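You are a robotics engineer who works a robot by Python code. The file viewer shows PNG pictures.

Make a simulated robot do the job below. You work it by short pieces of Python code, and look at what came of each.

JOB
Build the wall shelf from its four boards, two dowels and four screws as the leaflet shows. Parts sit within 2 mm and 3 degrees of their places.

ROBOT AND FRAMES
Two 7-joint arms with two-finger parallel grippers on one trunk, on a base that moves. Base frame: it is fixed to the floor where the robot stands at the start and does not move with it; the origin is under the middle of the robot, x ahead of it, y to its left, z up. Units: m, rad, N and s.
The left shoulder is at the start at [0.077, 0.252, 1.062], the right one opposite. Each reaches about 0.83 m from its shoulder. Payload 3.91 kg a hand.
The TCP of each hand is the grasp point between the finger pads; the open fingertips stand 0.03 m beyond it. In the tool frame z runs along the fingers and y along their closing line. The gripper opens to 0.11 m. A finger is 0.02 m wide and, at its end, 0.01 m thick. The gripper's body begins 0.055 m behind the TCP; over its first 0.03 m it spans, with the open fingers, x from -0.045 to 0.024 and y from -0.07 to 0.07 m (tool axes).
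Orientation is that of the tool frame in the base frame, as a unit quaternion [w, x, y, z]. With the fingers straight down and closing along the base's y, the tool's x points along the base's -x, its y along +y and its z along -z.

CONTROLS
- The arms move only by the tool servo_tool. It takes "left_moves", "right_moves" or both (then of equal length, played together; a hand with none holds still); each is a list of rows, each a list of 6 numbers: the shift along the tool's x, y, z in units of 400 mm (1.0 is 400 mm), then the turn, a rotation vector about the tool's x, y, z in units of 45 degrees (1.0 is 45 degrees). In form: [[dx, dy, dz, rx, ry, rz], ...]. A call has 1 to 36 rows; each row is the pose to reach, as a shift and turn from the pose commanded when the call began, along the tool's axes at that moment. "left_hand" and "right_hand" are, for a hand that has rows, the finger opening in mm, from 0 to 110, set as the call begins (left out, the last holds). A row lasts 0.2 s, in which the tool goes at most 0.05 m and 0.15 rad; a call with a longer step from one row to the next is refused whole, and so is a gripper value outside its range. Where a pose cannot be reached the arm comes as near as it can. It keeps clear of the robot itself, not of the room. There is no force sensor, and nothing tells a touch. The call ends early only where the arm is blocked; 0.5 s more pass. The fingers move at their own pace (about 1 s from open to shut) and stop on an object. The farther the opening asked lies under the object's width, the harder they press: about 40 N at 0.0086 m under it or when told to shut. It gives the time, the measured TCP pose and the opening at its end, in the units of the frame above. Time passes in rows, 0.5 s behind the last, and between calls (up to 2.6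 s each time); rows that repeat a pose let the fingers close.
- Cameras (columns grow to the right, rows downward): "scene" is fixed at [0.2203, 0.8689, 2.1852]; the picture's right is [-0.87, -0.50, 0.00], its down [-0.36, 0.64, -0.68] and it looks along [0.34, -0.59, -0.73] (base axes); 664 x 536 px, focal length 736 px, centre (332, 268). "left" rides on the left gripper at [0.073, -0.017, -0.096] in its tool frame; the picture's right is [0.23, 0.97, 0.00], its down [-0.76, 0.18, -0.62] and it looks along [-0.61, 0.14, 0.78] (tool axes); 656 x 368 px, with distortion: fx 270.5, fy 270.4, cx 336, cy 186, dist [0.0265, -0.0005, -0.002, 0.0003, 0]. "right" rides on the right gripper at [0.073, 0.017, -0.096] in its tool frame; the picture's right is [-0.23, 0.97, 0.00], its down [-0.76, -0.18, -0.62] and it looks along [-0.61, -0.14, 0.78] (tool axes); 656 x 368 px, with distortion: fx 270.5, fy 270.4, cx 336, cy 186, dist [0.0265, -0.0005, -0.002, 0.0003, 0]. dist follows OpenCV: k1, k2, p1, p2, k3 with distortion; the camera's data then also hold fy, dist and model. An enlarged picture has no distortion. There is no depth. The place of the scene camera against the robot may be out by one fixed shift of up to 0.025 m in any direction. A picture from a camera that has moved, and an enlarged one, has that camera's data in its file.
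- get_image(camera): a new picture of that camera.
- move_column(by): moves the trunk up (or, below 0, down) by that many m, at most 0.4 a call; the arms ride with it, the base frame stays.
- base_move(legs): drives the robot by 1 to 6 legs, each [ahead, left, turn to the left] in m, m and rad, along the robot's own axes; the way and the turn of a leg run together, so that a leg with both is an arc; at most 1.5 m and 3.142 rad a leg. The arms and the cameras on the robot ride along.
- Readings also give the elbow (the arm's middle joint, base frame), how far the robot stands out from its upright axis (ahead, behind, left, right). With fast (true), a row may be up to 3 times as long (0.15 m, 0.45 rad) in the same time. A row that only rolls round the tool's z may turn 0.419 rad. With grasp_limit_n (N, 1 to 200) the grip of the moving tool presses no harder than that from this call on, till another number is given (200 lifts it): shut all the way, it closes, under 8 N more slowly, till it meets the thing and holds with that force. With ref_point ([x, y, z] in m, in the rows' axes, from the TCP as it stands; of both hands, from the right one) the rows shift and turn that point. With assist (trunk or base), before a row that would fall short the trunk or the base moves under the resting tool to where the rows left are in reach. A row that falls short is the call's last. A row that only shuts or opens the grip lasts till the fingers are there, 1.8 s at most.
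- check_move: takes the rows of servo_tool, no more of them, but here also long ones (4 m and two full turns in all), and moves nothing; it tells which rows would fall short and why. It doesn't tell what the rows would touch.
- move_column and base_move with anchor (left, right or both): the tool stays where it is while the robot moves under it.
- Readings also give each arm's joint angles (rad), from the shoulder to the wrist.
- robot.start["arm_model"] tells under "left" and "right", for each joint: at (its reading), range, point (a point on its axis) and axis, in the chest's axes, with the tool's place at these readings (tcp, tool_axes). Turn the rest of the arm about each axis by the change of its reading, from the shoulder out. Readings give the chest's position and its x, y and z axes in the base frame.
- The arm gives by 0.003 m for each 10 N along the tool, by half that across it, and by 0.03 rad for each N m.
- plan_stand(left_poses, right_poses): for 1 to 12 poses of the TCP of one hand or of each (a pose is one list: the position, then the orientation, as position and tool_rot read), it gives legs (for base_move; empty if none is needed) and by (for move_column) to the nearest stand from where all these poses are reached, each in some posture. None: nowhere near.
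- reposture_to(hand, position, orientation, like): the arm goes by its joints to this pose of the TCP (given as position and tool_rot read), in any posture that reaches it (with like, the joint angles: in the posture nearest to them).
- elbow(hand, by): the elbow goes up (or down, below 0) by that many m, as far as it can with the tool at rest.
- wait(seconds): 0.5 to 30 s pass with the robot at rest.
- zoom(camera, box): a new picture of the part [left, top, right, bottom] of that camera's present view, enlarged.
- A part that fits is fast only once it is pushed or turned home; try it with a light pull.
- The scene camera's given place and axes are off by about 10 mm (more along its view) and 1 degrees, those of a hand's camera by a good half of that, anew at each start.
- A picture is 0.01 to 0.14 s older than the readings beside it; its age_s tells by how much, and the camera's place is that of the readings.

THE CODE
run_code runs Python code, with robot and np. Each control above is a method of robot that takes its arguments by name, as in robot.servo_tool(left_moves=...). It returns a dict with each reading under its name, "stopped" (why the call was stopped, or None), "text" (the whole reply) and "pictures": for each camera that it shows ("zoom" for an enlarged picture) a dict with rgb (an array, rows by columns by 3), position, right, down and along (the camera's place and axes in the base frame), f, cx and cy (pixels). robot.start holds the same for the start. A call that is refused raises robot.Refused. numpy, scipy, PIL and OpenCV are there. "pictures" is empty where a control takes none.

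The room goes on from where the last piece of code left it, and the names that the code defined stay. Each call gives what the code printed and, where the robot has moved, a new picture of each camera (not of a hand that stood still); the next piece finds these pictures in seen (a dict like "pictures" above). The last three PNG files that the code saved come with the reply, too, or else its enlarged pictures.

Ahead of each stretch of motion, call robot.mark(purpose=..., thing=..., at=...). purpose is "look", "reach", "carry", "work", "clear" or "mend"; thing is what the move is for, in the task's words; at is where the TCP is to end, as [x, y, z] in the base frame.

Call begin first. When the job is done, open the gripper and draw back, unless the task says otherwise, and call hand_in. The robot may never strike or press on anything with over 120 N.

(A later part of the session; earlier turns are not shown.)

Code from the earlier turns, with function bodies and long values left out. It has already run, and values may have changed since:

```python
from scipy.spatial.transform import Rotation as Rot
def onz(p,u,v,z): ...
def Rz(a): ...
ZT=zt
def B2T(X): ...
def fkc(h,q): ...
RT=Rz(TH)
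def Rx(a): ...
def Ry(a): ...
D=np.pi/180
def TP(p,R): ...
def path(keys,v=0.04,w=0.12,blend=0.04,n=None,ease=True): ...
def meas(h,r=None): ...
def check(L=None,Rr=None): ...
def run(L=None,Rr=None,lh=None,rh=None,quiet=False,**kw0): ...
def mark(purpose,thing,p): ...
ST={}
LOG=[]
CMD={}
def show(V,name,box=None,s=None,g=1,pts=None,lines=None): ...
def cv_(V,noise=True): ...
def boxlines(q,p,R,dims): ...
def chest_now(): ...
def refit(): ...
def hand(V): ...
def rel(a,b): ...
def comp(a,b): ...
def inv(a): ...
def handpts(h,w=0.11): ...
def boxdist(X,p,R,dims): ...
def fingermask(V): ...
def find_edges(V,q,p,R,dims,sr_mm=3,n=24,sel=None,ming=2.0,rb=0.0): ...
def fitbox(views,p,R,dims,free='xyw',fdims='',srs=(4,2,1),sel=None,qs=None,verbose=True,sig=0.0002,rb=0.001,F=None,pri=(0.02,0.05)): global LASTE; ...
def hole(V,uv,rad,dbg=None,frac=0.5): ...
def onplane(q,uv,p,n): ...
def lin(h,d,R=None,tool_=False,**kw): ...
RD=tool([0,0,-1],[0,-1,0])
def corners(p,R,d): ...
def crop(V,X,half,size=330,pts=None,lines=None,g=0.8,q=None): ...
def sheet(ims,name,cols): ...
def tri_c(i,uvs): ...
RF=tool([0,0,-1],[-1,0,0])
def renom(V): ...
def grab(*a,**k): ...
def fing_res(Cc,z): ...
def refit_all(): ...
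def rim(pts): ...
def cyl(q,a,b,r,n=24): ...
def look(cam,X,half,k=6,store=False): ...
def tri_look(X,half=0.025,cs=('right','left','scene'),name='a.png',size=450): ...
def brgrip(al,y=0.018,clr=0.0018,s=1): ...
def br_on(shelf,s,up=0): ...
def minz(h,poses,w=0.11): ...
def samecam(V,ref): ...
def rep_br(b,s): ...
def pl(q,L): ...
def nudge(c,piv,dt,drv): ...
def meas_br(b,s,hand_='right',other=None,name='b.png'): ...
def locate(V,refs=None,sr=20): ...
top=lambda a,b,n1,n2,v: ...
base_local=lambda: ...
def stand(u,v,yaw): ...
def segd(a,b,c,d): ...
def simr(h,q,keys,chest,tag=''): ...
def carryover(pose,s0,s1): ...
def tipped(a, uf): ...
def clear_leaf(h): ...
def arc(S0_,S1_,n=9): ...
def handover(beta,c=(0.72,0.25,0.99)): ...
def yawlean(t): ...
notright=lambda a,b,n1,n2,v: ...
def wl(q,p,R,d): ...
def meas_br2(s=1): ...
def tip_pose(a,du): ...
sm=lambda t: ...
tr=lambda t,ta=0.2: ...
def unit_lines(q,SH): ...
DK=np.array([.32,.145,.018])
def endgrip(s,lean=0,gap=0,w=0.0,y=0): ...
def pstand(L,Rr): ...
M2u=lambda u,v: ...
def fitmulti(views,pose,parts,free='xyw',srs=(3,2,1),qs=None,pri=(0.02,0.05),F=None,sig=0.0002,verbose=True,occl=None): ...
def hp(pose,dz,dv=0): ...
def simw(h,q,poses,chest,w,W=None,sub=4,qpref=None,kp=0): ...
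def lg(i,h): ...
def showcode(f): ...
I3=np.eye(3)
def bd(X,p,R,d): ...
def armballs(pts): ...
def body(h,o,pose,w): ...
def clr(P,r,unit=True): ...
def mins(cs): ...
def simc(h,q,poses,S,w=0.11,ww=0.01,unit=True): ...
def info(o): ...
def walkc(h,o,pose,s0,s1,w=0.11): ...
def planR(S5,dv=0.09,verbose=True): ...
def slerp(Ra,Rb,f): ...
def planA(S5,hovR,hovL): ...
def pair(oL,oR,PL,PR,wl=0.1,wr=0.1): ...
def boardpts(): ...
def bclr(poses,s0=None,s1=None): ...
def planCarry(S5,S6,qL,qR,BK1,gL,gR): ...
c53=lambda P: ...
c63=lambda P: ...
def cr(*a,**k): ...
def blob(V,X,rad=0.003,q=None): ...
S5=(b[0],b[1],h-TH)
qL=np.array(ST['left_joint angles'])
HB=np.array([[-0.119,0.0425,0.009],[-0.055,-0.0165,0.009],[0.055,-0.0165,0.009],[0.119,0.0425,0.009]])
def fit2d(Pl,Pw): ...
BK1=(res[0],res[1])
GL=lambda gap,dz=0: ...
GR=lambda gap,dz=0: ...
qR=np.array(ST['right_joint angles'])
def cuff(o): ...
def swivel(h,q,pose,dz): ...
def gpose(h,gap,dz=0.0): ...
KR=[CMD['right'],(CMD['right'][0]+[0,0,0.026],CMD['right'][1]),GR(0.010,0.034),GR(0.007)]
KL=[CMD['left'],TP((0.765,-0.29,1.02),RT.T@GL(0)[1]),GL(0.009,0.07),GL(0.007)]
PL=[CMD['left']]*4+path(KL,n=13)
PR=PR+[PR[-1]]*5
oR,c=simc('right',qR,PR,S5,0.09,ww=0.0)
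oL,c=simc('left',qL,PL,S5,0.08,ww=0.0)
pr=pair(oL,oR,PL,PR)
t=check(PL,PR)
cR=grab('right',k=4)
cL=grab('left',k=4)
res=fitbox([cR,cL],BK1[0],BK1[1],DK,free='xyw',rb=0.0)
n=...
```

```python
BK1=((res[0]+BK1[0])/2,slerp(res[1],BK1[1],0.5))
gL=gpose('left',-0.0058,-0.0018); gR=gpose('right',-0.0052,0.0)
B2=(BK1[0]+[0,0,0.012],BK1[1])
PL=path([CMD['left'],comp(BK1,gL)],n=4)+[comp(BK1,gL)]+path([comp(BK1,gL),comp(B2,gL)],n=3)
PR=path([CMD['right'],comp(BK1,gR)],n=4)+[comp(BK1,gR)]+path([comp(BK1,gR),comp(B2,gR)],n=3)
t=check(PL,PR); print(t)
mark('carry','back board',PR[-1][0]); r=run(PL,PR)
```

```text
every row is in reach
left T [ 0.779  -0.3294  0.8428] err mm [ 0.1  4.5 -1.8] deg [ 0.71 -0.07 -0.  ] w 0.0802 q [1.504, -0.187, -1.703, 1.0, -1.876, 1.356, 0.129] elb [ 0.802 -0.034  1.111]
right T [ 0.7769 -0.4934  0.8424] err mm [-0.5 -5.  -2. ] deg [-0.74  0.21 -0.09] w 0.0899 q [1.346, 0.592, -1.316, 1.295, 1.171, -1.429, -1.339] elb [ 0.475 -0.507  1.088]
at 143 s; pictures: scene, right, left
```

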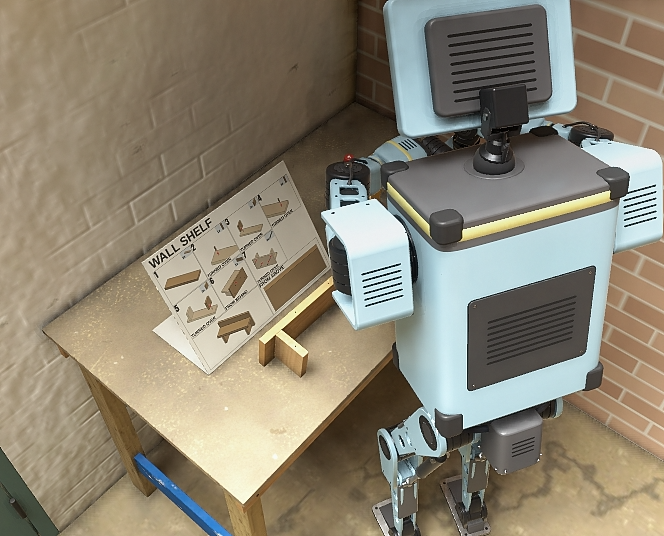

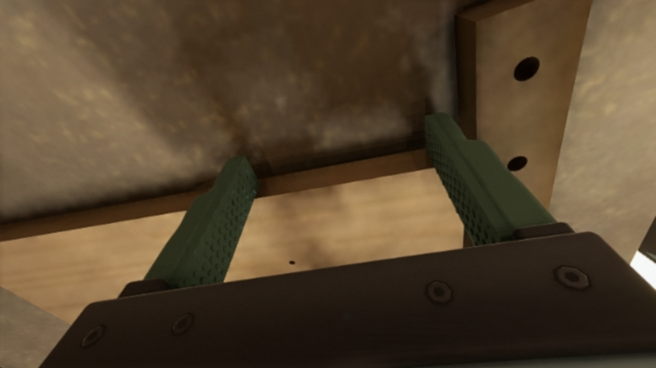

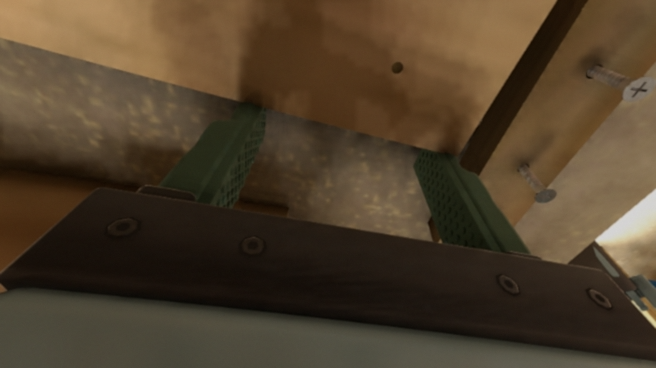

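```python
eR=grab('right',k=4); eL=grab('left',k=4)
B2g=(BK1[0]+[0,0,0.009],BK1[1])
res=fitbox([eR,eL],B2g[0],B2g[1],DK,free='xyzrpw',rb=0.0,srs=(5,3,1.5))
print((corners(res[0],res[1],DK)@RT).round(4))
for V,n in ((eR,'a.png'),(eL,'b.png')):
    q=cv_(V); show(V,n,lines=boxlines(q,res[0],res[1],DK),g=0.6)
```

```text
fit [ 0.8812 -0.4199  0.8126] rv deg [-0.56  2.07 -4.71] dims [320. 145.  18.] n [30, 20] med mm 0.017 moved [-1.35 -0.24 -5.34 -8.3  36.46  1.77] sd [1.19 1.23 2.01 5.1  5.74 3.73]
[[ 0.7156 -0.4791  0.8101]
 [ 0.7162 -0.4789  0.8281]
 [ 0.7275 -0.3346  0.8085]
 [ 0.7281 -0.3344  0.8265]
 [ 1.0343 -0.5054  0.7987]
 [ 1.035  -0.5053  0.8167]
 [ 1.0462 -0.3609  0.7971]
 [ 1.0468 -0.3608  0.8151]]
a.png origin (0, 0) scale 0.5335
b.png origin (0, 0) scale 0.5335
at 143 s; pictures: a.png, b.png
```

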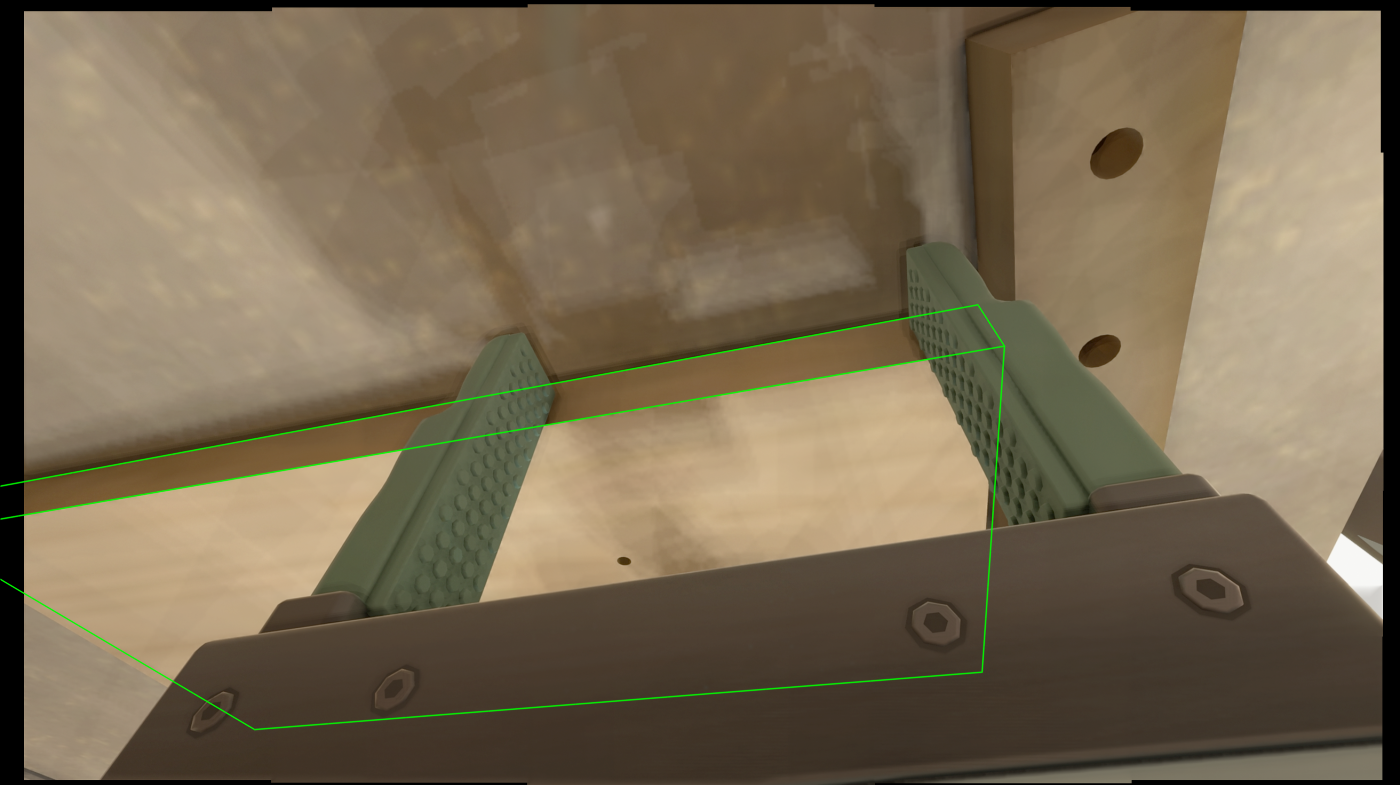

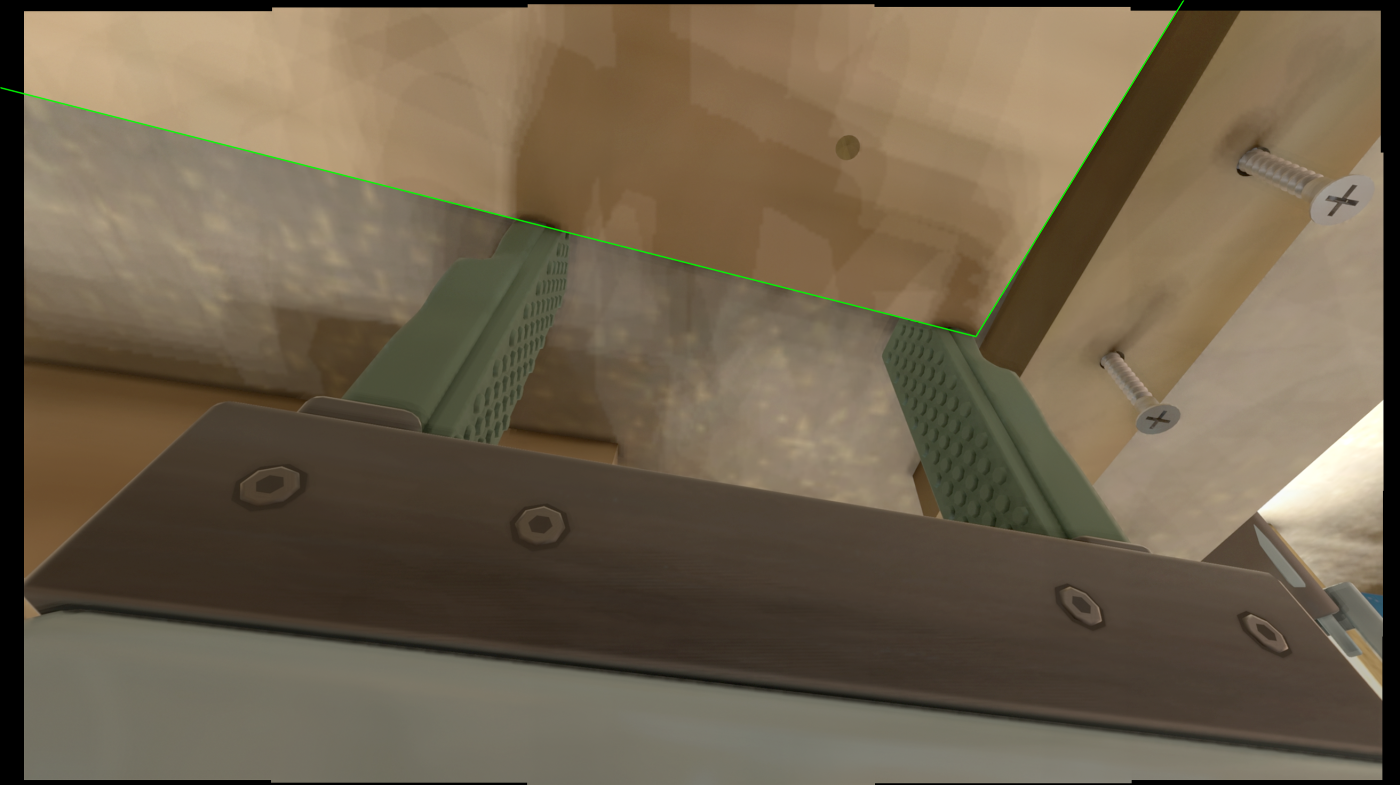

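```python
def gp(h,gap,xc,bias=0,roll=5*D,hz=0.002,lean=2*D):
    s=1 if h=='left' else -1; ln=lean if h=='left' else 0
    R=Rz(-s*bias)@Rx(-s*roll)@Ry(-ln)@RD
    tip=np.array([xc,s*(0.0725+gap),-0.009+hz+0.06*np.sin(ln)])
    return (tip-R@np.array([s*0.01,0,0.03]),R)
BK2=TP((0.8775,-0.408,0.8089),I3)
qR=np.array(ST['right_joint angles']); qL=np.array(ST['left_joint angles'])
for xc in (-0.095,-0.088):
  for lean in (2*D,3*D):
    PL=path([CMD['left'],comp(BK2,gL),comp(BK2,gp('left',0.003,xc,lean=lean))],n=6); PR=path([CMD['right'],comp(BK2,gR),comp(BK2,gp('right',0.003,xc))],n=6)
    oR,c=simc('right',qR,PR,S5,0.11,ww=0.0); print(xc,lean/D,info(oR),c)
    oL,c=simc('left',qL,PL,S5,0.11,ww=0.0); print(info(oL),c,cuff(oL[-1]))
    print(pair(oL,oR,PL,PR,0.11,0.11), minz('left',PL[-1:],0.11),minz('right',PR[-1:],0.11))
```

```text
-0.095 2.0 q [ 1.33  0.57 -1.29  1.2   1.26 -1.4  -1.51] elb [ 0.48  -0.507  1.083] reach 0.563 err 0.0000 limmargin 0.58 {'block': 0.185, 'rack': 0.001, 'screws': 0.046, 'yel': 0.197, 'red': 0.218, 'leaf': 0.392, 'wall': 0.02, 'unit': 0.392}
q [ 1.48 -0.08 -1.7   1.16 -1.93  1.27  0.28] elb [ 0.823 -0.009  1.101] reach 0.588 err 0.0000 limmargin 0.22 {'block': 0.019, 'rack': -0.002, 'screws': -0.003, 'yel': 0.015, 'red': 0.09, 'leaf': 0.105, 'wall': 0.191, 'unit': 0.118} (np.float64(0.0124), np.float64(0.076), np.float64(0.098))
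[0.007 0.007 0.01  0.028 0.042 0.048] [0.] [0.]
-0.095 3.0 q [ 1.33  0.57 -1.29  1.2   1.26 -1.4  -1.51] elb [ 0.48  -0.507  1.083] reach 0.563 err 0.0000 limmargin 0.58 {'block': 0.185, 'rack': 0.001, 'screws': 0.046, 'yel': 0.197, 'red': 0.218, 'leaf': 0.392, 'wall': 0.02, 'unit': 0.392}
q [ 1.49 -0.08 -1.71  1.18 -1.95  1.27  0.29] elb [ 0.823 -0.01   1.102] reach 0.588 err 0.0000 limmargin 0.22 {'block': 0.021, 'rack': -0.002, 'screws': -0.003, 'yel': 0.017, 'red': 0.091, 'leaf': 0.105, 'wall': 0.191, 'unit': 0.119} (np.float64(0.0148), np.float64(0.077), np.float64(0.101))
[0.007 0.007 0.01  0.028 0.043 0.048] [-0.] [0.]
-0.088 2.0 q [ 1.34  0.54 -1.29  1.16  1.26 -1.4  -1.53] elb [ 0.488 -0.503  1.083] reach 0.568 err 0.0000 limmargin 0.58 {'block': 0.185, 'rack': 0.001, 'screws': 0.046, 'yel': 0.196, 'red': 0.218, 'leaf': 0.392, 'wall': 0.02, 'unit': 0.392}
q [ 1.48 -0.07 -1.7   1.15 -1.93  1.26  0.26] elb [ 0.824 -0.008  1.101] reach 0.588 err 0.0000 limmargin 0.22 {'block': 0.019, 'rack': -0.002, 'screws': -0.002, 'yel': 0.011, 'red': 0.083, 'leaf': 0.104, 'wall': 0.191, 'unit': 0.118} (np.float64(0.0096), np.float64(0.073), np.float64(0.094))
[0.007 0.007 0.01  0.028 0.042 0.048] [0.] [0.]
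-0.088 3.0 q [ 1.34  0.54 -1.29  1.16  1.26 -1.4  -1.53] elb [ 0.488 -0.503  1.083] reach 0.568 err 0.0000 limmargin 0.58 {'block': 0.185, 'rack': 0.001, 'screws': 0.046, 'yel': 0.196, 'red': 0.218, 'leaf': 0.392, 'wall': 0.02, 'unit': 0.392}
q [ 1.49 -0.08 -1.7   1.16 -1.94  1.27  0.27] elb [ 0.824 -0.009  1.102] reach 0.588 err 0.0000 limmargin 0.22 {'block': 0.021, 'rack': -0.002, 'screws': -0.002, 'yel': 0.014, 'red': 0.085, 'leaf': 0.105, 'wall': 0.191, 'unit': 0.12} (np.float64(0.0117), np.float64(0.075), np.float64(0.097))
[0.007 0.007 0.01  0.028 0.043 0.048] [-0.] [0.]
at 143 s; pictures: none, as the robot has not moved
```

```python
XC=-0.093
GL=lambda B,gap,**k:comp(B,gp('left',gap,XC,lean=3*D,**k)); GR=lambda B,gap,**k:comp(B,gp('right',gap,XC,**k))
Bm=(BK2[0]+[0,0,0.006],BK2[1])
oL_=(gL[0]+[0,0.009,0.001],gL[1]); oR_=(gR[0]+[0,-0.009,0],gR[1])
PL=path([CMD['left'],comp(Bm,gL),comp(BK2,gL)],n=5,blend=0.005)+path([comp(BK2,gL),comp(BK2,oL_),GL(BK2,0.004)],n=5,blend=0.004)
PR=path([CMD['right'],comp(Bm,gR),comp(BK2,gR)],n=5,blend=0.005)+path([comp(BK2,gR),comp(BK2,oR_),GR(BK2,0.004,hz=0.003)],n=5,blend=0.004)
oR,c=simc('right',qR,PR,S5,0.09,ww=0.0); print(info(oR),c)
oL,c=simc('left',qL,PL,S5,0.08,ww=0.0); print(info(oL),c,[cuff(a)[0] for a in oL])
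print(pair(oL,oR,PL,PR,0.08,0.09), minz('left',PL,0.08),minz('right',PR,0.09))
t=check(PL,PR); print(t)
if t.startswith('every'):
    mark('mend','back board',PR[-1][0]); r=run(PL,PR)
```

```text
q [ 1.33  0.56 -1.29  1.19  1.26 -1.4  -1.52] elb [ 0.482 -0.506  1.083] reach 0.564 err 0.0000 limmargin 0.57 {'block': 0.183, 'rack': 0.011, 'screws': 0.045, 'yel': 0.194, 'red': 0.217, 'leaf': 0.39, 'wall': 0.019, 'unit': 0.39}
q [ 1.49 -0.07 -1.71  1.18 -1.95  1.27  0.29] elb [ 0.825 -0.008  1.102] reach 0.588 err 0.0000 limmargin 0.21 {'block': 0.02, 'rack': 0.007, 'screws': 0.01, 'yel': 0.016, 'red': 0.089, 'leaf': 0.104, 'wall': 0.191, 'unit': 0.119} [np.float64(0.0283), np.float64(0.0291), np.float64(0.0303), np.float64(0.0296), np.float64(0.0285), np.float64(0.0277), np.float64(0.0246), np.float64(0.0185), np.float64(0.0147), np.float64(0.0139)]
[0.007 0.007 0.007 0.007 0.007 0.012 0.027 0.038 0.047 0.05 ] [0.012 0.01  0.007 0.003 0.    0.    0.001 0.001 0.001 0.001] [0.014 0.012 0.01  0.005 0.002 0.002 0.002 0.002 0.001 0.001]
every row is in reach
left T [ 0.784  -0.3181  0.8353] err mm [1.  0.8 1.3] deg [-0.11 -0.05 -0.08] w 0.0802 q [1.487, -0.084, -1.705, 1.159, -1.944, 1.269, 0.286] elb [ 0.826 -0.008  1.099]
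right T [ 0.7847 -0.497   0.8319] err mm [ 0.2  0.1 -0. ] deg [ 0.05 -0.05 -0.04] w 0.0899 q [1.335, 0.555, -1.283, 1.164, 1.26, -1.4, -1.538] elb [ 0.482 -0.5    1.083]
at 146 s; pictures: scene, right, left
```

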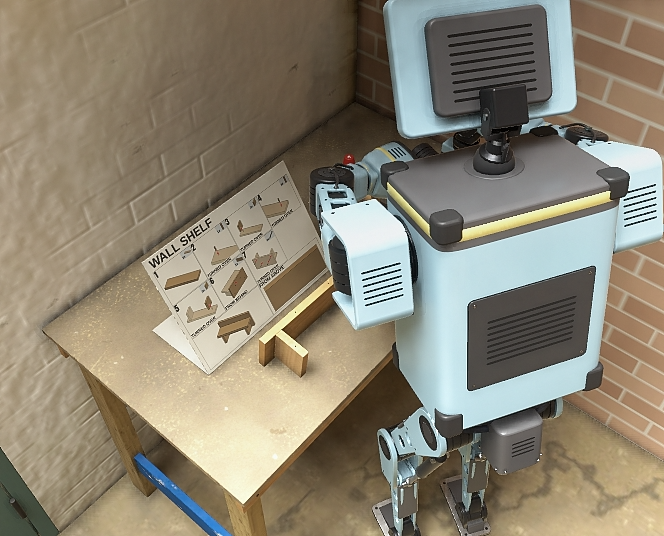

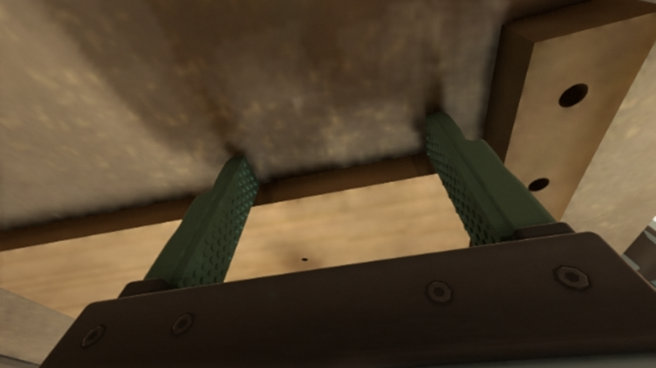

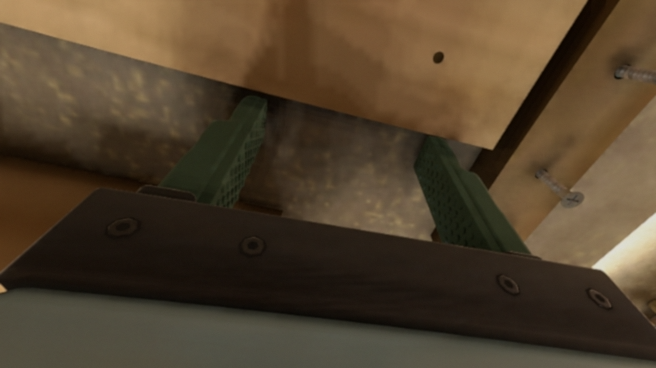

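```python
cR=grab('right',k=4); cL=grab('left',k=4)
res=fitbox([cR,cL],BK2[0],BK2[1],DK,free='xyw',rb=0.0,srs=(5,3,1.5))
print((corners(res[0],res[1],DK)@RT).round(4))
for V,i in ((cR,1),(cL,0)):
    X=res[0]+res[1]@HB[i]; uv=blob(V,X,0.003); print(((onz(cv_(V),uv[0],uv[1],ZT+0.018)-X)@RT*1e3).round(2))
BK2=(res[0],res[1])
for h in ('left','right'): print(h,rel(BK2,meas(h))[0].round(4))
```

```text
fit [ 0.8784 -0.4106  0.8089] rv deg [ 0.    0.   -0.35] dims [320. 145.  18.] n [33, 24] med mm 0.126 moved [ 0.86 -2.6  -6.14] sd [0.08 0.07 0.88]
[[ 0.7179 -0.4821  0.7999]
 [ 0.7179 -0.4821  0.8179]
 [ 0.7188 -0.3371  0.7999]
 [ 0.7188 -0.3371  0.8179]
 [ 1.0379 -0.4841  0.7999]
 [ 1.0379 -0.4841  0.8179]
 [ 1.0388 -0.3391  0.7999]
 [ 1.0388 -0.3391  0.8179]]
[-1.44 -0.99  0.03]
[0.08 1.6  0.03]
left [-0.095   0.0919  0.0264]
right [-0.0931 -0.087   0.023 ]
at 146 s; pictures: 1288_zoom.png, 1289_zoom.png, 1290_zoom.png
```

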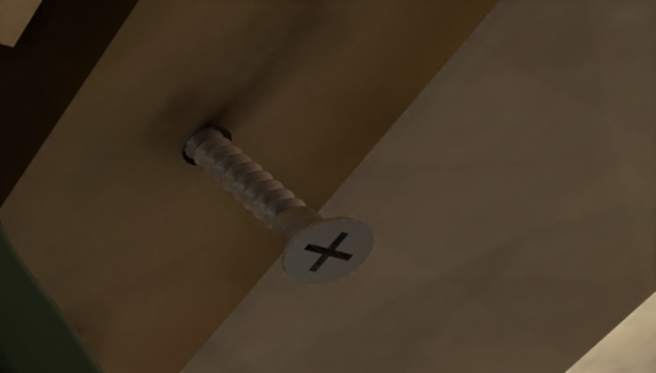

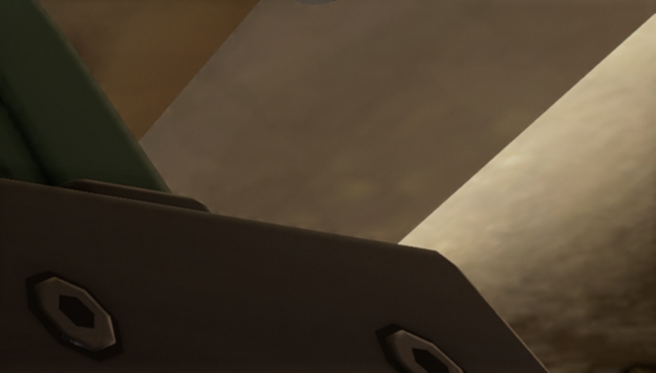

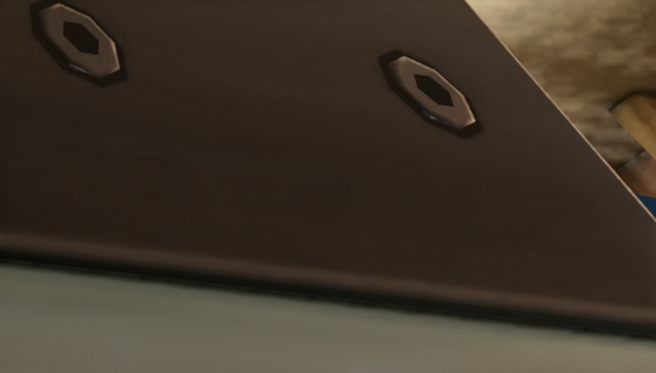

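```python
gL=gp('left',-0.0075,XC,lean=3*D,bias=1.9*D,hz=0.002); gR=gp('right',-0.0075,XC,bias=1.9*D,hz=0.003)
B2=(BK2[0]+[0,0,0.025],BK2[1])
PL=[CMD['left']]*2+path([CMD['left'],comp(BK2,gL)],n=4)+[comp(BK2,gL)]+path([comp(BK2,gL),comp(B2,gL)],n=4)
PR=[CMD['right']]*2+path([CMD['right'],comp(BK2,gR)],n=4)+[comp(BK2,gR)]+path([comp(BK2,gR),comp(B2,gR)],n=4)
t=check(PL,PR); print(t)
if t.startswith('every'):
    mark('carry','back board',PR[-1][0]); r=run(PL,PR,lh=110,rh=110)
    eR=grab('right',k=4); eL=grab('left',k=4)
    res=fitbox([eR,eL],B2[0]-[0,0,0.003],B2[1],DK,free='xyzrpw',rb=0.0,srs=(5,3,1.5))
    print((corners(res[0],res[1],DK)@RT).round(4))
    for V,n in ((eR,'a.png'),(eL,'b.png')):
        q=cv_(V); show(V,n,lines=boxlines(q,res[0],res[1],DK),g=0.6)
```

```text
every row is in reach
left T [ 0.7838 -0.3319  0.8602] err mm [-0.9  0.5  1.2] deg [ 0.02 -0.06 -0.02] w 0.1101 q [1.524, -0.112, -1.681, 1.133, -1.908, 1.3, 0.229] elb [ 0.822 -0.019  1.118]
right T [ 0.7859 -0.4872  0.8567] err mm [ 0.6  0.4 -0.2] deg [-0.19 -0.23  0.13] w 0.1097 q [1.37, 0.572, -1.299, 1.237, 1.281, -1.438, -1.51] elb [ 0.484 -0.506  1.095]
fit [ 0.881  -0.4179  0.8329] rv deg [-3.82 -0.38  0.56] dims [320. 145.  18.] n [29, 23] med mm 0.018 moved [  2.64  -7.29   2.04 -66.74  -6.37  15.94] sd [0.3  0.11 0.24 1.73 1.95 1.2 ]
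[[ 0.7218 -0.4924  0.8278]
 [ 0.7216 -0.4912  0.8458]
 [ 0.7204 -0.3478  0.8181]
 [ 0.7203 -0.3466  0.8361]
 [ 1.0417 -0.4892  0.8298]
 [ 1.0416 -0.488   0.8478]
 [ 1.0404 -0.3446  0.8201]
 [ 1.0402 -0.3434  0.8381]]
a.png origin (0, 0) scale 0.5335
b.png origin (0, 0) scale 0.5335
at 148 s; pictures: scene, right, left, a.png, b.png
```

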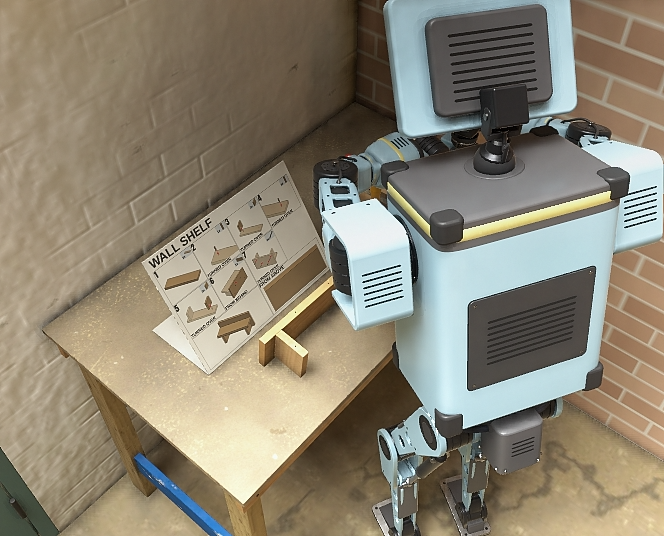

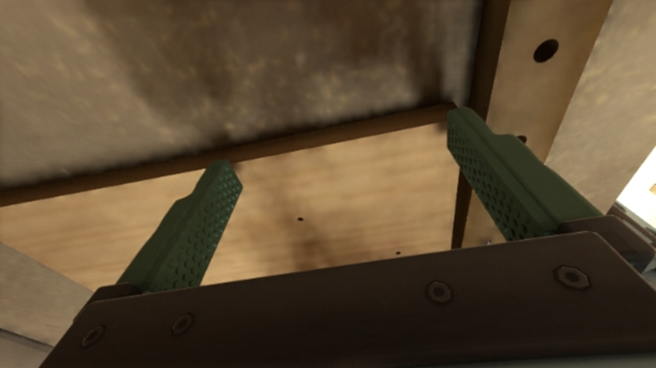

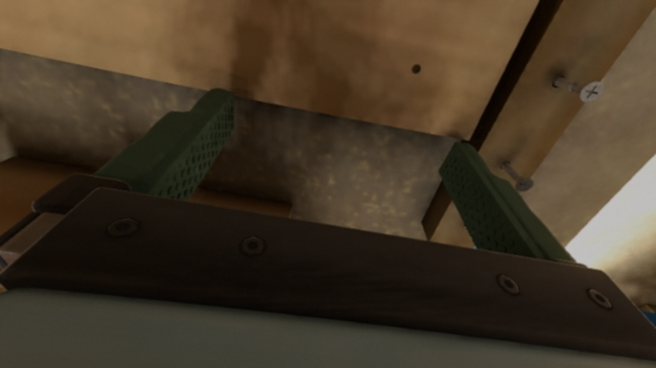

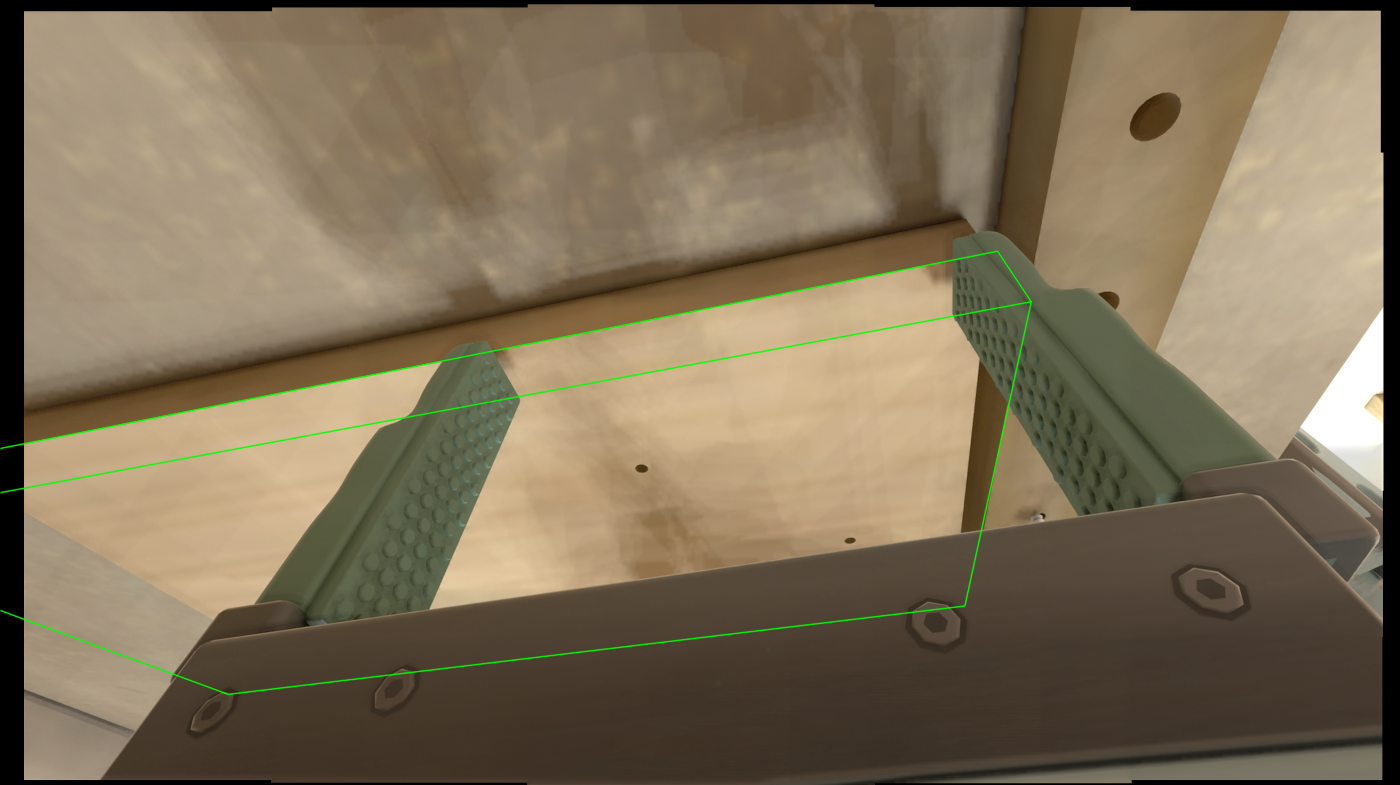

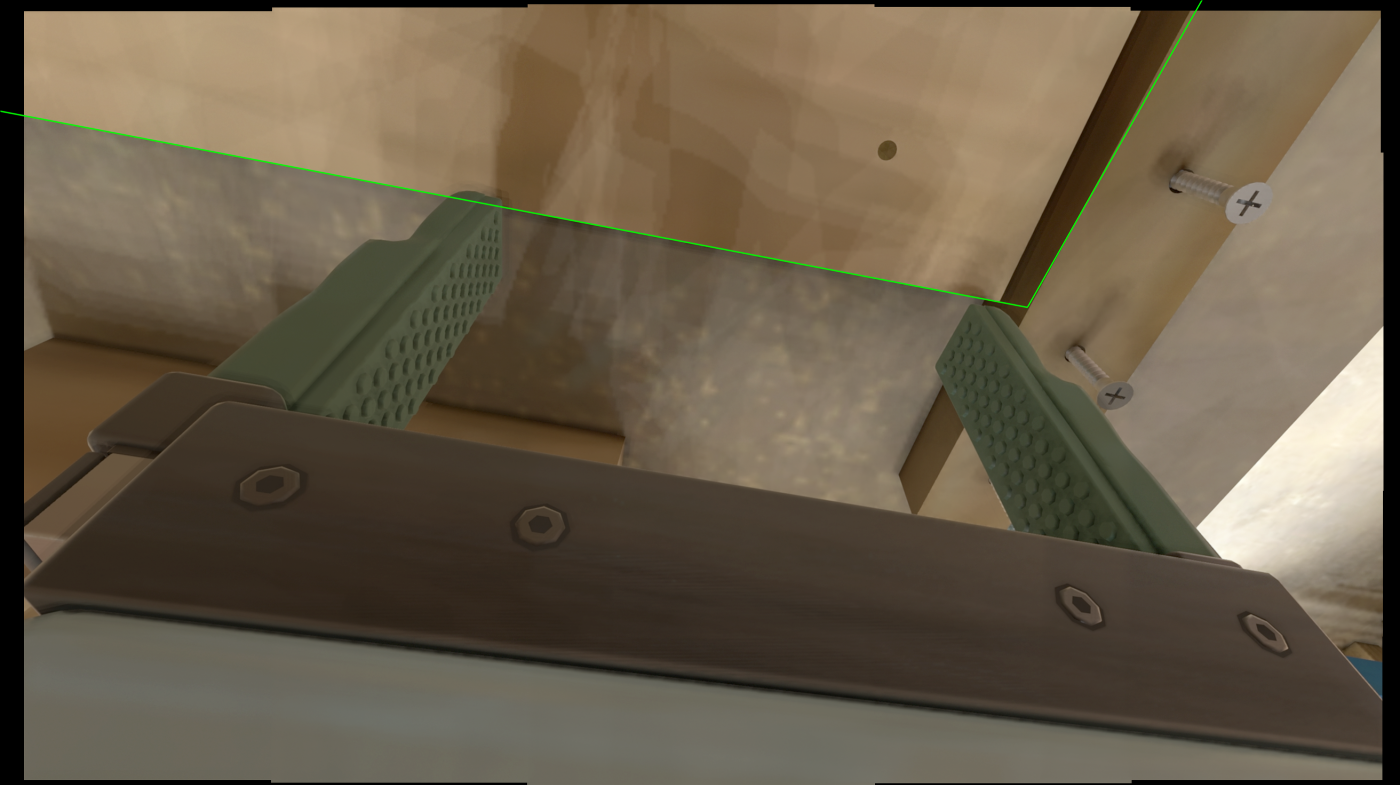

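```python
print(r['text'][:1500])
res=fitbox([eR,eL],BK2[0],BK2[1],DK,free='xyw',rb=0.0,srs=(5,3,1.5))
print((corners(res[0],res[1],DK)@RT).round(4))
for V,i in ((eR,1),(eR,0),(eL,0)):
    X=res[0]+res[1]@HB[i]; uv=blob(V,X,0.004); print(((onz(cv_(V),uv[0],uv[1],ZT+0.018)-X)@RT*1e3).round(2))
BK3=(res[0],res[1])
for V,n in ((eR,'a.png'),(eL,'b.png')):
    q=cv_(V); show(V,n,lines=boxlines(q,res[0],res[1],DK),g=0.6)
```

```text
clock: 148.3
left_position: [0.7159, -0.4604, 0.8602]
left_tool_rot: [-0.017, -0.629, 0.776, -0.048]
left_width: 0.1101
left_joint angles: [1.524, -0.112, -1.681, 1.133, -1.908, 1.3, 0.229]
left_elbow: [0.8066, -0.1585, 1.118]
right_position: [0.6915, -0.6138, 0.8567]
right_tool_rot: [0.033, -0.655, 0.755, 0.026]
right_width: 0.1097
right_joint angles: [1.37, 0.572, -1.299, 1.237, 1.281, -1.438, -1.51]
right_elbow: [0.3906, -0.5807, 1.0953]
left joints allow a turn about the tool's z of: [3.142, -3.142]
right joints allow a turn about the tool's z of: [5.411, -1.396]
trunk travel left (down, up): [-0.477, 0.037]
robot x, y, heading: [0.4253, -0.0783, -0.7]
stands out: [0.619, 0.28, 0.313, 0.484]
chest position: [0.4352, -0.0853, 1.2289]
chest axes: [[0.7335, -0.6234, -0.271], [0.6476, 0.762, 0.0], [0.2065, -0.1755, 0.9626]]
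fit [ 0.878  -0.4111  0.8089] rv deg [0.   0.   0.78] dims [320. 145.  18.] n [66, 26] med mm 0.082 moved [-0.34 -0.51 19.74] sd [0.05 0.04 0.52]
[[ 0.719  -0.4858  0.7999]
 [ 0.719  -0.4858  0.8179]
 [ 0.717  -0.3408  0.7999]
 [ 0.717  -0.3408  0.8179]
 [ 1.039  -0.4814  0.7999]
 [ 1.039  -0.4814  0.8179]
 [ 1.037  -0.3364  0.7999]
 [ 1.037  -0.3364  0.8179]]
[-0.67 -0.6   0.03]
[-0.17  4.79  0.03]
[-0.09  0.26  0.03]
a.png origin (0, 0) scale 0.5335
b.png origin (0, 0) scale 0.5335
at 148 s; pictures: a.png, b.png
```

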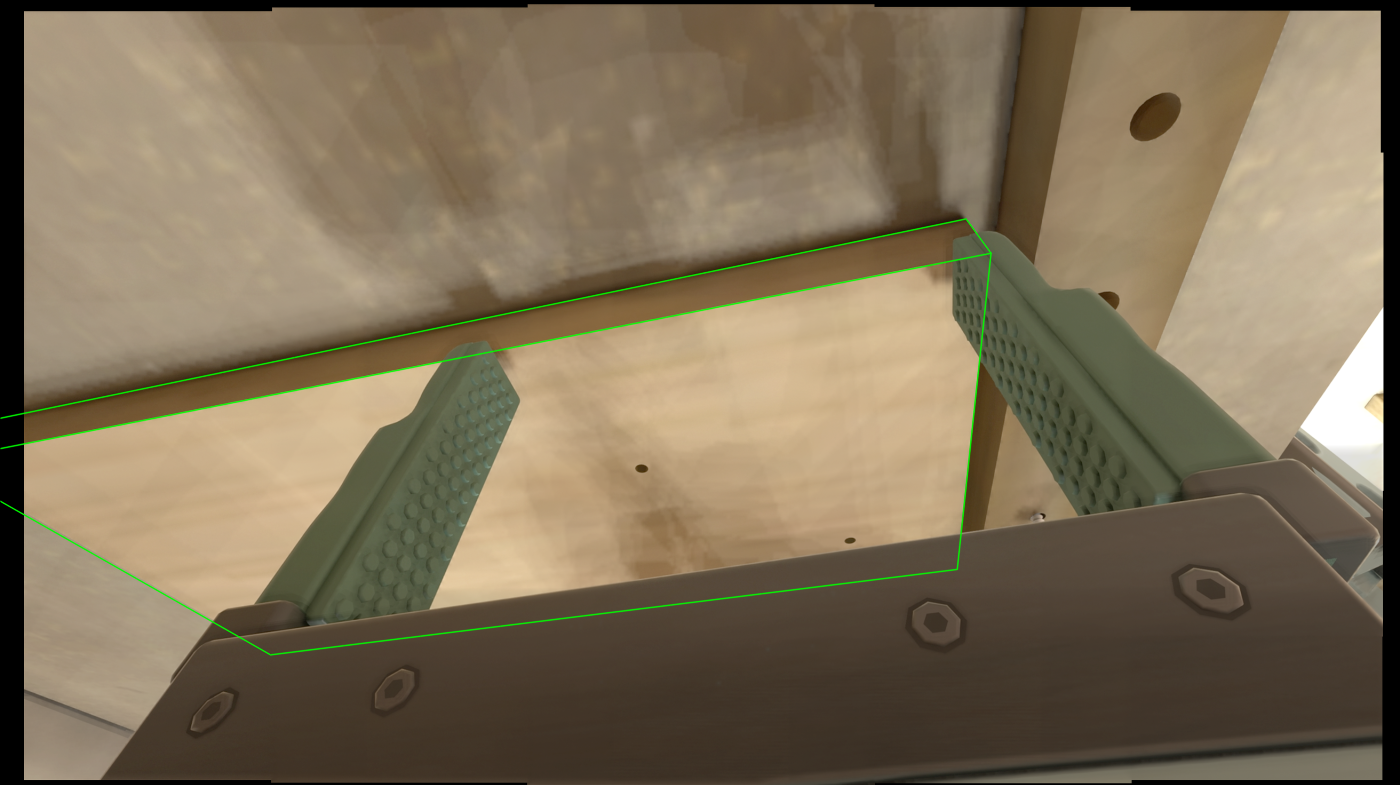

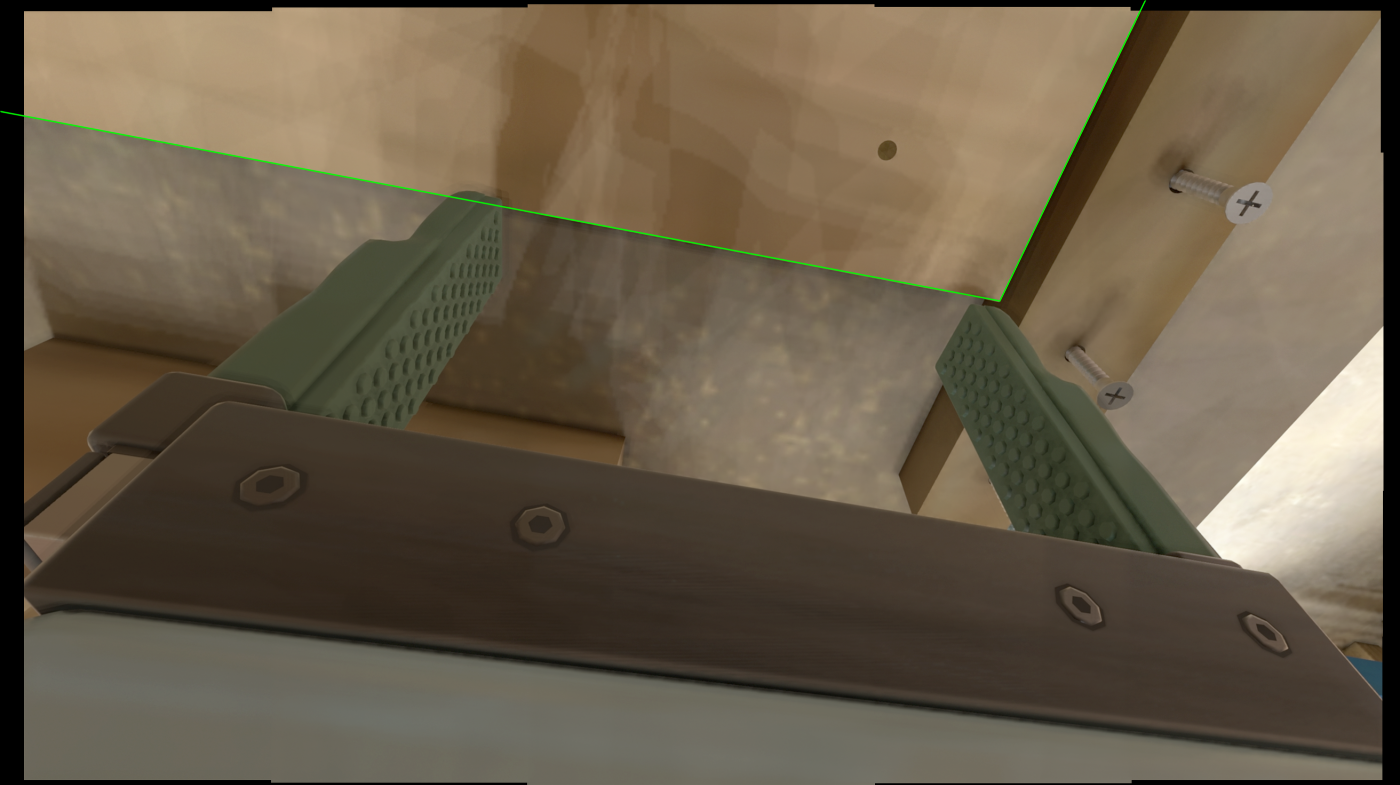

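```python
print(type(LOG),len(LOG)); e=LOG[-1]; print(type(e), e.keys() if isinstance(e,dict) else [type(x) for x in e])
for e in LOG[-8:]:
    d=e if isinstance(e,dict) else [x for x in e if isinstance(x,dict) and 'clock' in x][0]
    ch=np.array(d['chest axes']).T; cp=np.array(d['chest position'])
    s=''
    for h in ('left','right'):
        p,R,_,_=fkc(h,np.array(d[h+'_joint angles'])); pm,Rm=meas(h,d)
        s+=' %s read-fk mm %s deg %s'%(h[0],((pm-(cp+ch@p))@RT*1e3).round(1),(Rot.from_matrix(Rm@(ch@R).T).as_rotvec()@RT/D).round(2))
    print(d['clock'],B2T(cp).round(4),round(np.degrees(np.arcsin(ch[2,0])),2),round(np.degrees(np.arcsin(ch[2,1])),2),s)
```

```text
<class 'list'> 60
<class 'dict'> dict_keys(['stopped', 'text', 'clock', 'left_position', 'left_tool_rot', 'left_width', 'left_joint angles', 'left_elbow', 'right_position', 'right_tool_rot', 'right_width', 'right_joint angles', 'right_elbow', "left joints allow a turn about the tool's z of", "right joints allow a turn about the tool's z of", 'trunk travel left (down, up)', 'robot x, y, heading', 'stands out', 'chest position', 'chest axes'])
125.2 [0.2927 0.2387 1.2298] -15.58 0.0  l read-fk mm [-0.1 -0.2  0.6] deg [ 0.01 -0.01 -0.2 ] r read-fk mm [0.2 0.1 0.2] deg [-0.07  0.04  0.05]
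130.4 [0.2947 0.238  1.2278] -15.82 0.0  l read-fk mm [-1.1  0.6  1.2] deg [-0.03 -0.09 -0.02] r read-fk mm [-0.5  0.2  1.4] deg [ 0.1  -0.08  0.01]
133.2 [ 0.4442 -0.0095  1.2288] -15.81 0.02  l read-fk mm [-1.2 -1.  -0.2] deg [-0.03 -0.05 -0.  ] r read-fk mm [-1.  -0.5  0. ] deg [-0.08  0.07 -0.03]
137.5 [ 0.4424 -0.0082  1.2295] -15.68 -0.02  l read-fk mm [ 0.4 -1.  -0.3] deg [0.03 0.09 0.  ] r read-fk mm [-0.8 -0.2  0.1] deg [ 0.07 -0.1   0.06]
141.2 [ 0.4443 -0.0091  1.2279] -15.86 0.0  l read-fk mm [-0.3  0.2  1.1] deg [-0.   -0.14 -0.04] r read-fk mm [-0.4 -0.9 -0.1] deg [ 0.02 -0.01 -0.06]
143.1 [ 0.4445 -0.0093  1.2279] -15.88 0.01  l read-fk mm [-1.8 -0.3  0.7] deg [ 0.   -0.09  0.  ] r read-fk mm [-0.1  0.3  0.2] deg [-0.    0.05 -0.03]
145.6 [ 0.4443 -0.0091  1.2279] -15.86 -0.01  l read-fk mm [0.4 0.4 0.5] deg [-0.01 -0.04 -0.01] r read-fk mm [-0.7  0.4 -0.2] deg [0.1  0.01 0.05]
148.3 [ 0.4434 -0.01    1.2289] -15.72 0.0  l read-fk mm [0.1 0.5 0.1] deg [0.06 0.07 0.13] r read-fk mm [-0.4  0.3  0.2] deg [-0.06 -0.17  0.  ]
at 148 s; pictures: none, as the robot has not moved
```

```python
def fingerpts(w):
    out=[]
    for sy in (-1,1):
        out.append(np.array([[x,sy*(w/2+t),z] for x in (-0.01,0.01) for t,z in ((0,0.03),(0.01,0.03),(0.01,0.002),(0.018,0.0),(0,0),(0.02,-0.055),(0,-0.055))]))
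    return out
def pg(h,gap,xa,al,be,w,hz=0.0015):
    s=1 if h=='left' else -1
    R0=Rz(np.pi)@RF if h=='left' else RF
    R=Ry(-al)@Rx(-s*be)@R0
    sy=np.sign(s*R[1,1])                 # which finger is outside
    tip=R@np.array([0,sy*w/2,0.03]); F=fingerpts(w); Fo=F[int(sy>0)]@R.T; Fi=F[int(sy<0)]@R.T
    p=np.array([xa-tip[0],s*(0.0725+gap)-tip[1],-0.009+hz-Fo[:,2].min()])
    Bp=(Fi+p)[Fi[:,2].argmin()]
    return (p,R),Bp,tip+p
HBOX=lambda h:[(np.array([-0.0105,0,-0.085]),np.array([0.069,0.14,0.06])),(np.array([0.0745,0.017*(1 if h=='right' else -1),-0.106]),np.array([0.047,0.05,0.048]))]
def hh(PLp,PRp,wl,wr):
    def dense(h,w):
        P=[handpts(h,w)]
        for c,d in HBOX(h):
            g=np.array([[x,y,z] for x in np.linspace(-.5,.5,6) for y in np.linspace(-.5,.5,9) for z in np.linspace(-.5,.5,6)]); P.append(c+g*d)
        return np.vstack(P)
    a=dense('left',wl)@PLp[1].T+PLp[0]; b=dense('right',wr)@PRp[1].T+PRp[0]
    return round(min(min(bd(a,PRp[0]+PRp[1]@c,PRp[1],d).min() for c,d in HBOX('right')),min(bd(b,PLp[0]+PLp[1]@c,PLp[1],d).min() for c,d in HBOX('left'))),4)
qR=np.array(ST['right_joint angles']); qL=np.array(ST['left_joint angles'])
for (aL,bL,wl),(aR,bR,wr) in [((40,21,0.05),(15,21,0.04)),((40,18,0.06),(10,18,0.046)),((45,16,0.075),(10,16,0.052)),((35,18,0.058),(10,18,0.046)),((45,18,0.066),(5,14,0.056))]:
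    (gl,Bl,Al),(gr,Br,Ar)=pg('left',-0.007,-0.015,aL*D,bL*D,wl),pg('right',-0.007,-0.015,aR*D,bR*D,wr)
    print('==',aL,bL,wl,aR,bR,wr,'A',Al.round(4),Ar.round(4),'B',Bl.round(4),Br.round(4),'hh',hh(gl,gr,wl,wr))
    l0=comp(BK3,pg('left',0.004,-0.015,aL*D,bL*D,wl)[0]); r0=comp(BK3,pg('right',0.004,-0.015,aR*D,bR*D,wr)[0])
    PL=path([CMD['left'],l0]); PR=path([CMD['right'],r0],n=len(PL))
    oL=simw('left',qL,PL,chest_now(),0.0); oR=simw('right',qR,PR,chest_now(),0.0)
    print(info(oL),mins([clr(*body('left',oL[-1],l0,wl))]),cuff(oL[-1])[0]); print(info(oR),mins([clr(*body('right',oR[-1],r0,wr))]))
```

```text
== 40 21 0.05 15 21 0.04 A [-0.015   0.0655  0.0017] [-0.015  -0.0655 -0.0015] B [-0.0342  0.0188  0.009 ] [-0.0284 -0.0282  0.0098] hh 0.0197
q [ 1.31 -0.07 -1.66  1.24 -2.86  1.31  2.  ] elb [0.803 0.007 1.052] reach 0.572 err 0.0019 limmargin 0.00 {'block': 0.005, 'rack': 0.062, 'screws': 0.054, 'yel': 0.02, 'red': 0.072, 'leaf': 0.1, 'wall': 0.23, 'unit': 0.066} 0.0351
q [ 1.3   0.4  -1.06  0.84  1.45 -1.27 -0.34] elb [ 0.517 -0.469  1.071] reach 0.609 err 0.0000 limmargin 0.56 {'block': 0.181, 'rack': 0.071, 'screws': 0.083, 'yel': 0.192, 'red': 0.201, 'leaf': 0.383, 'wall': 0.008, 'unit': 0.39}
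== 40 18 0.06 10 18 0.046 A [-0.015   0.0655  0.0013] [-0.015  -0.0655 -0.0027] B [-0.0346  0.0084  0.0091] [-0.0273 -0.0218  0.0095] hh 0.0104
q [ 1.3  -0.13 -1.64  1.16 -2.85  1.34  1.96] elb [ 0.791 -0.006  1.052] reach 0.572 err 0.0000 limmargin 0.01 {'block': 0.013, 'rack': 0.062, 'screws': 0.056, 'yel': 0.032, 'red': 0.08, 'leaf': 0.11, 'wall': 0.22, 'unit': 0.07} 0.0375
q [ 1.33  0.35 -1.1   0.8   1.39 -1.33 -0.27] elb [ 0.533 -0.46   1.078] reach 0.613 err 0.0000 limmargin 0.56 {'block': 0.173, 'rack': 0.085, 'screws': 0.09, 'yel': 0.183, 'red': 0.189, 'leaf': 0.373, 'wall': 0.024, 'unit': 0.382}
== 45 16 0.075 10 16 0.052 A [-0.015   0.0655  0.0015] [-0.015  -0.0655 -0.003 ] B [-0.0367 -0.0066  0.0091] [-0.0273 -0.0155  0.0093] hh 0.0166
q [ 1.32 -0.21 -1.72  1.06 -2.86  1.37  2.01] elb [ 0.775 -0.026  1.059] reach 0.582 err 0.0011 limmargin 0.00 {'block': 0.024, 'rack': 0.053, 'screws': 0.043, 'yel': 0.044, 'red': 0.098, 'leaf': 0.128, 'wall': 0.208, 'unit': 0.078} 0.0492
q [ 1.33  0.37 -1.11  0.86  1.35 -1.32 -0.22] elb [ 0.529 -0.462  1.076] reach 0.607 err 0.0000 limmargin 0.56 {'block': 0.166, 'rack': 0.085, 'screws': 0.086, 'yel': 0.177, 'red': 0.183, 'leaf': 0.366, 'wall': 0.036, 'unit': 0.375}
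== 35 18 0.058 10 18 0.046 A [-0.015   0.0655  0.0008] [-0.015  -0.0655 -0.0027] B [-0.0335  0.0103  0.0097] [-0.0273 -0.0218  0.0095] hh 0.0025
q [ 1.32 -0.1  -1.61  1.17 -2.76  1.3   1.94] elb [ 0.799 -0.002  1.057] reach 0.572 err 0.0000 limmargin 0.10 {'block': 0.012, 'rack': 0.07, 'screws': 0.068, 'yel': 0.028, 'red': 0.069, 'leaf': 0.105, 'wall': 0.221, 'unit': 0.076} 0.027
q [ 1.33  0.35 -1.1   0.8   1.39 -1.33 -0.27] elb [ 0.533 -0.46   1.078] reach 0.613 err 0.0000 limmargin 0.56 {'block': 0.173, 'rack': 0.085, 'screws': 0.09, 'yel': 0.183, 'red': 0.189, 'leaf': 0.373, 'wall': 0.024, 'unit': 0.382}
== 45 18 0.066 5 14 0.056 A [-0.015   0.0655  0.0018] [-0.015  -0.0655 -0.0042] B [-0.0365  0.0027  0.0091] [-0.0261 -0.0112  0.0084] hh 0.024
q [ 1.33 -0.17 -1.75  1.13 -2.86  1.35  2.04] elb [ 0.786 -0.018  1.061] reach 0.573 err 0.0016 limmargin 0.00 {'block': 0.017, 'rack': 0.053, 'screws': 0.042, 'yel': 0.037, 'red': 0.092, 'leaf': 0.119, 'wall': 0.217, 'unit': 0.077} 0.0464
q [ 1.37  0.3  -1.14  0.76  1.32 -1.38 -0.2 ] elb [ 0.55  -0.448  1.084] reach 0.617 err 0.0000 limmargin 0.56 {'block': 0.16, 'rack': 0.098, 'screws': 0.096, 'yel': 0.171, 'red': 0.175, 'leaf': 0.36, 'wall': 0.047, 'unit': 0.37}
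at 148 s; pictures: none, as the robot has not moved
```

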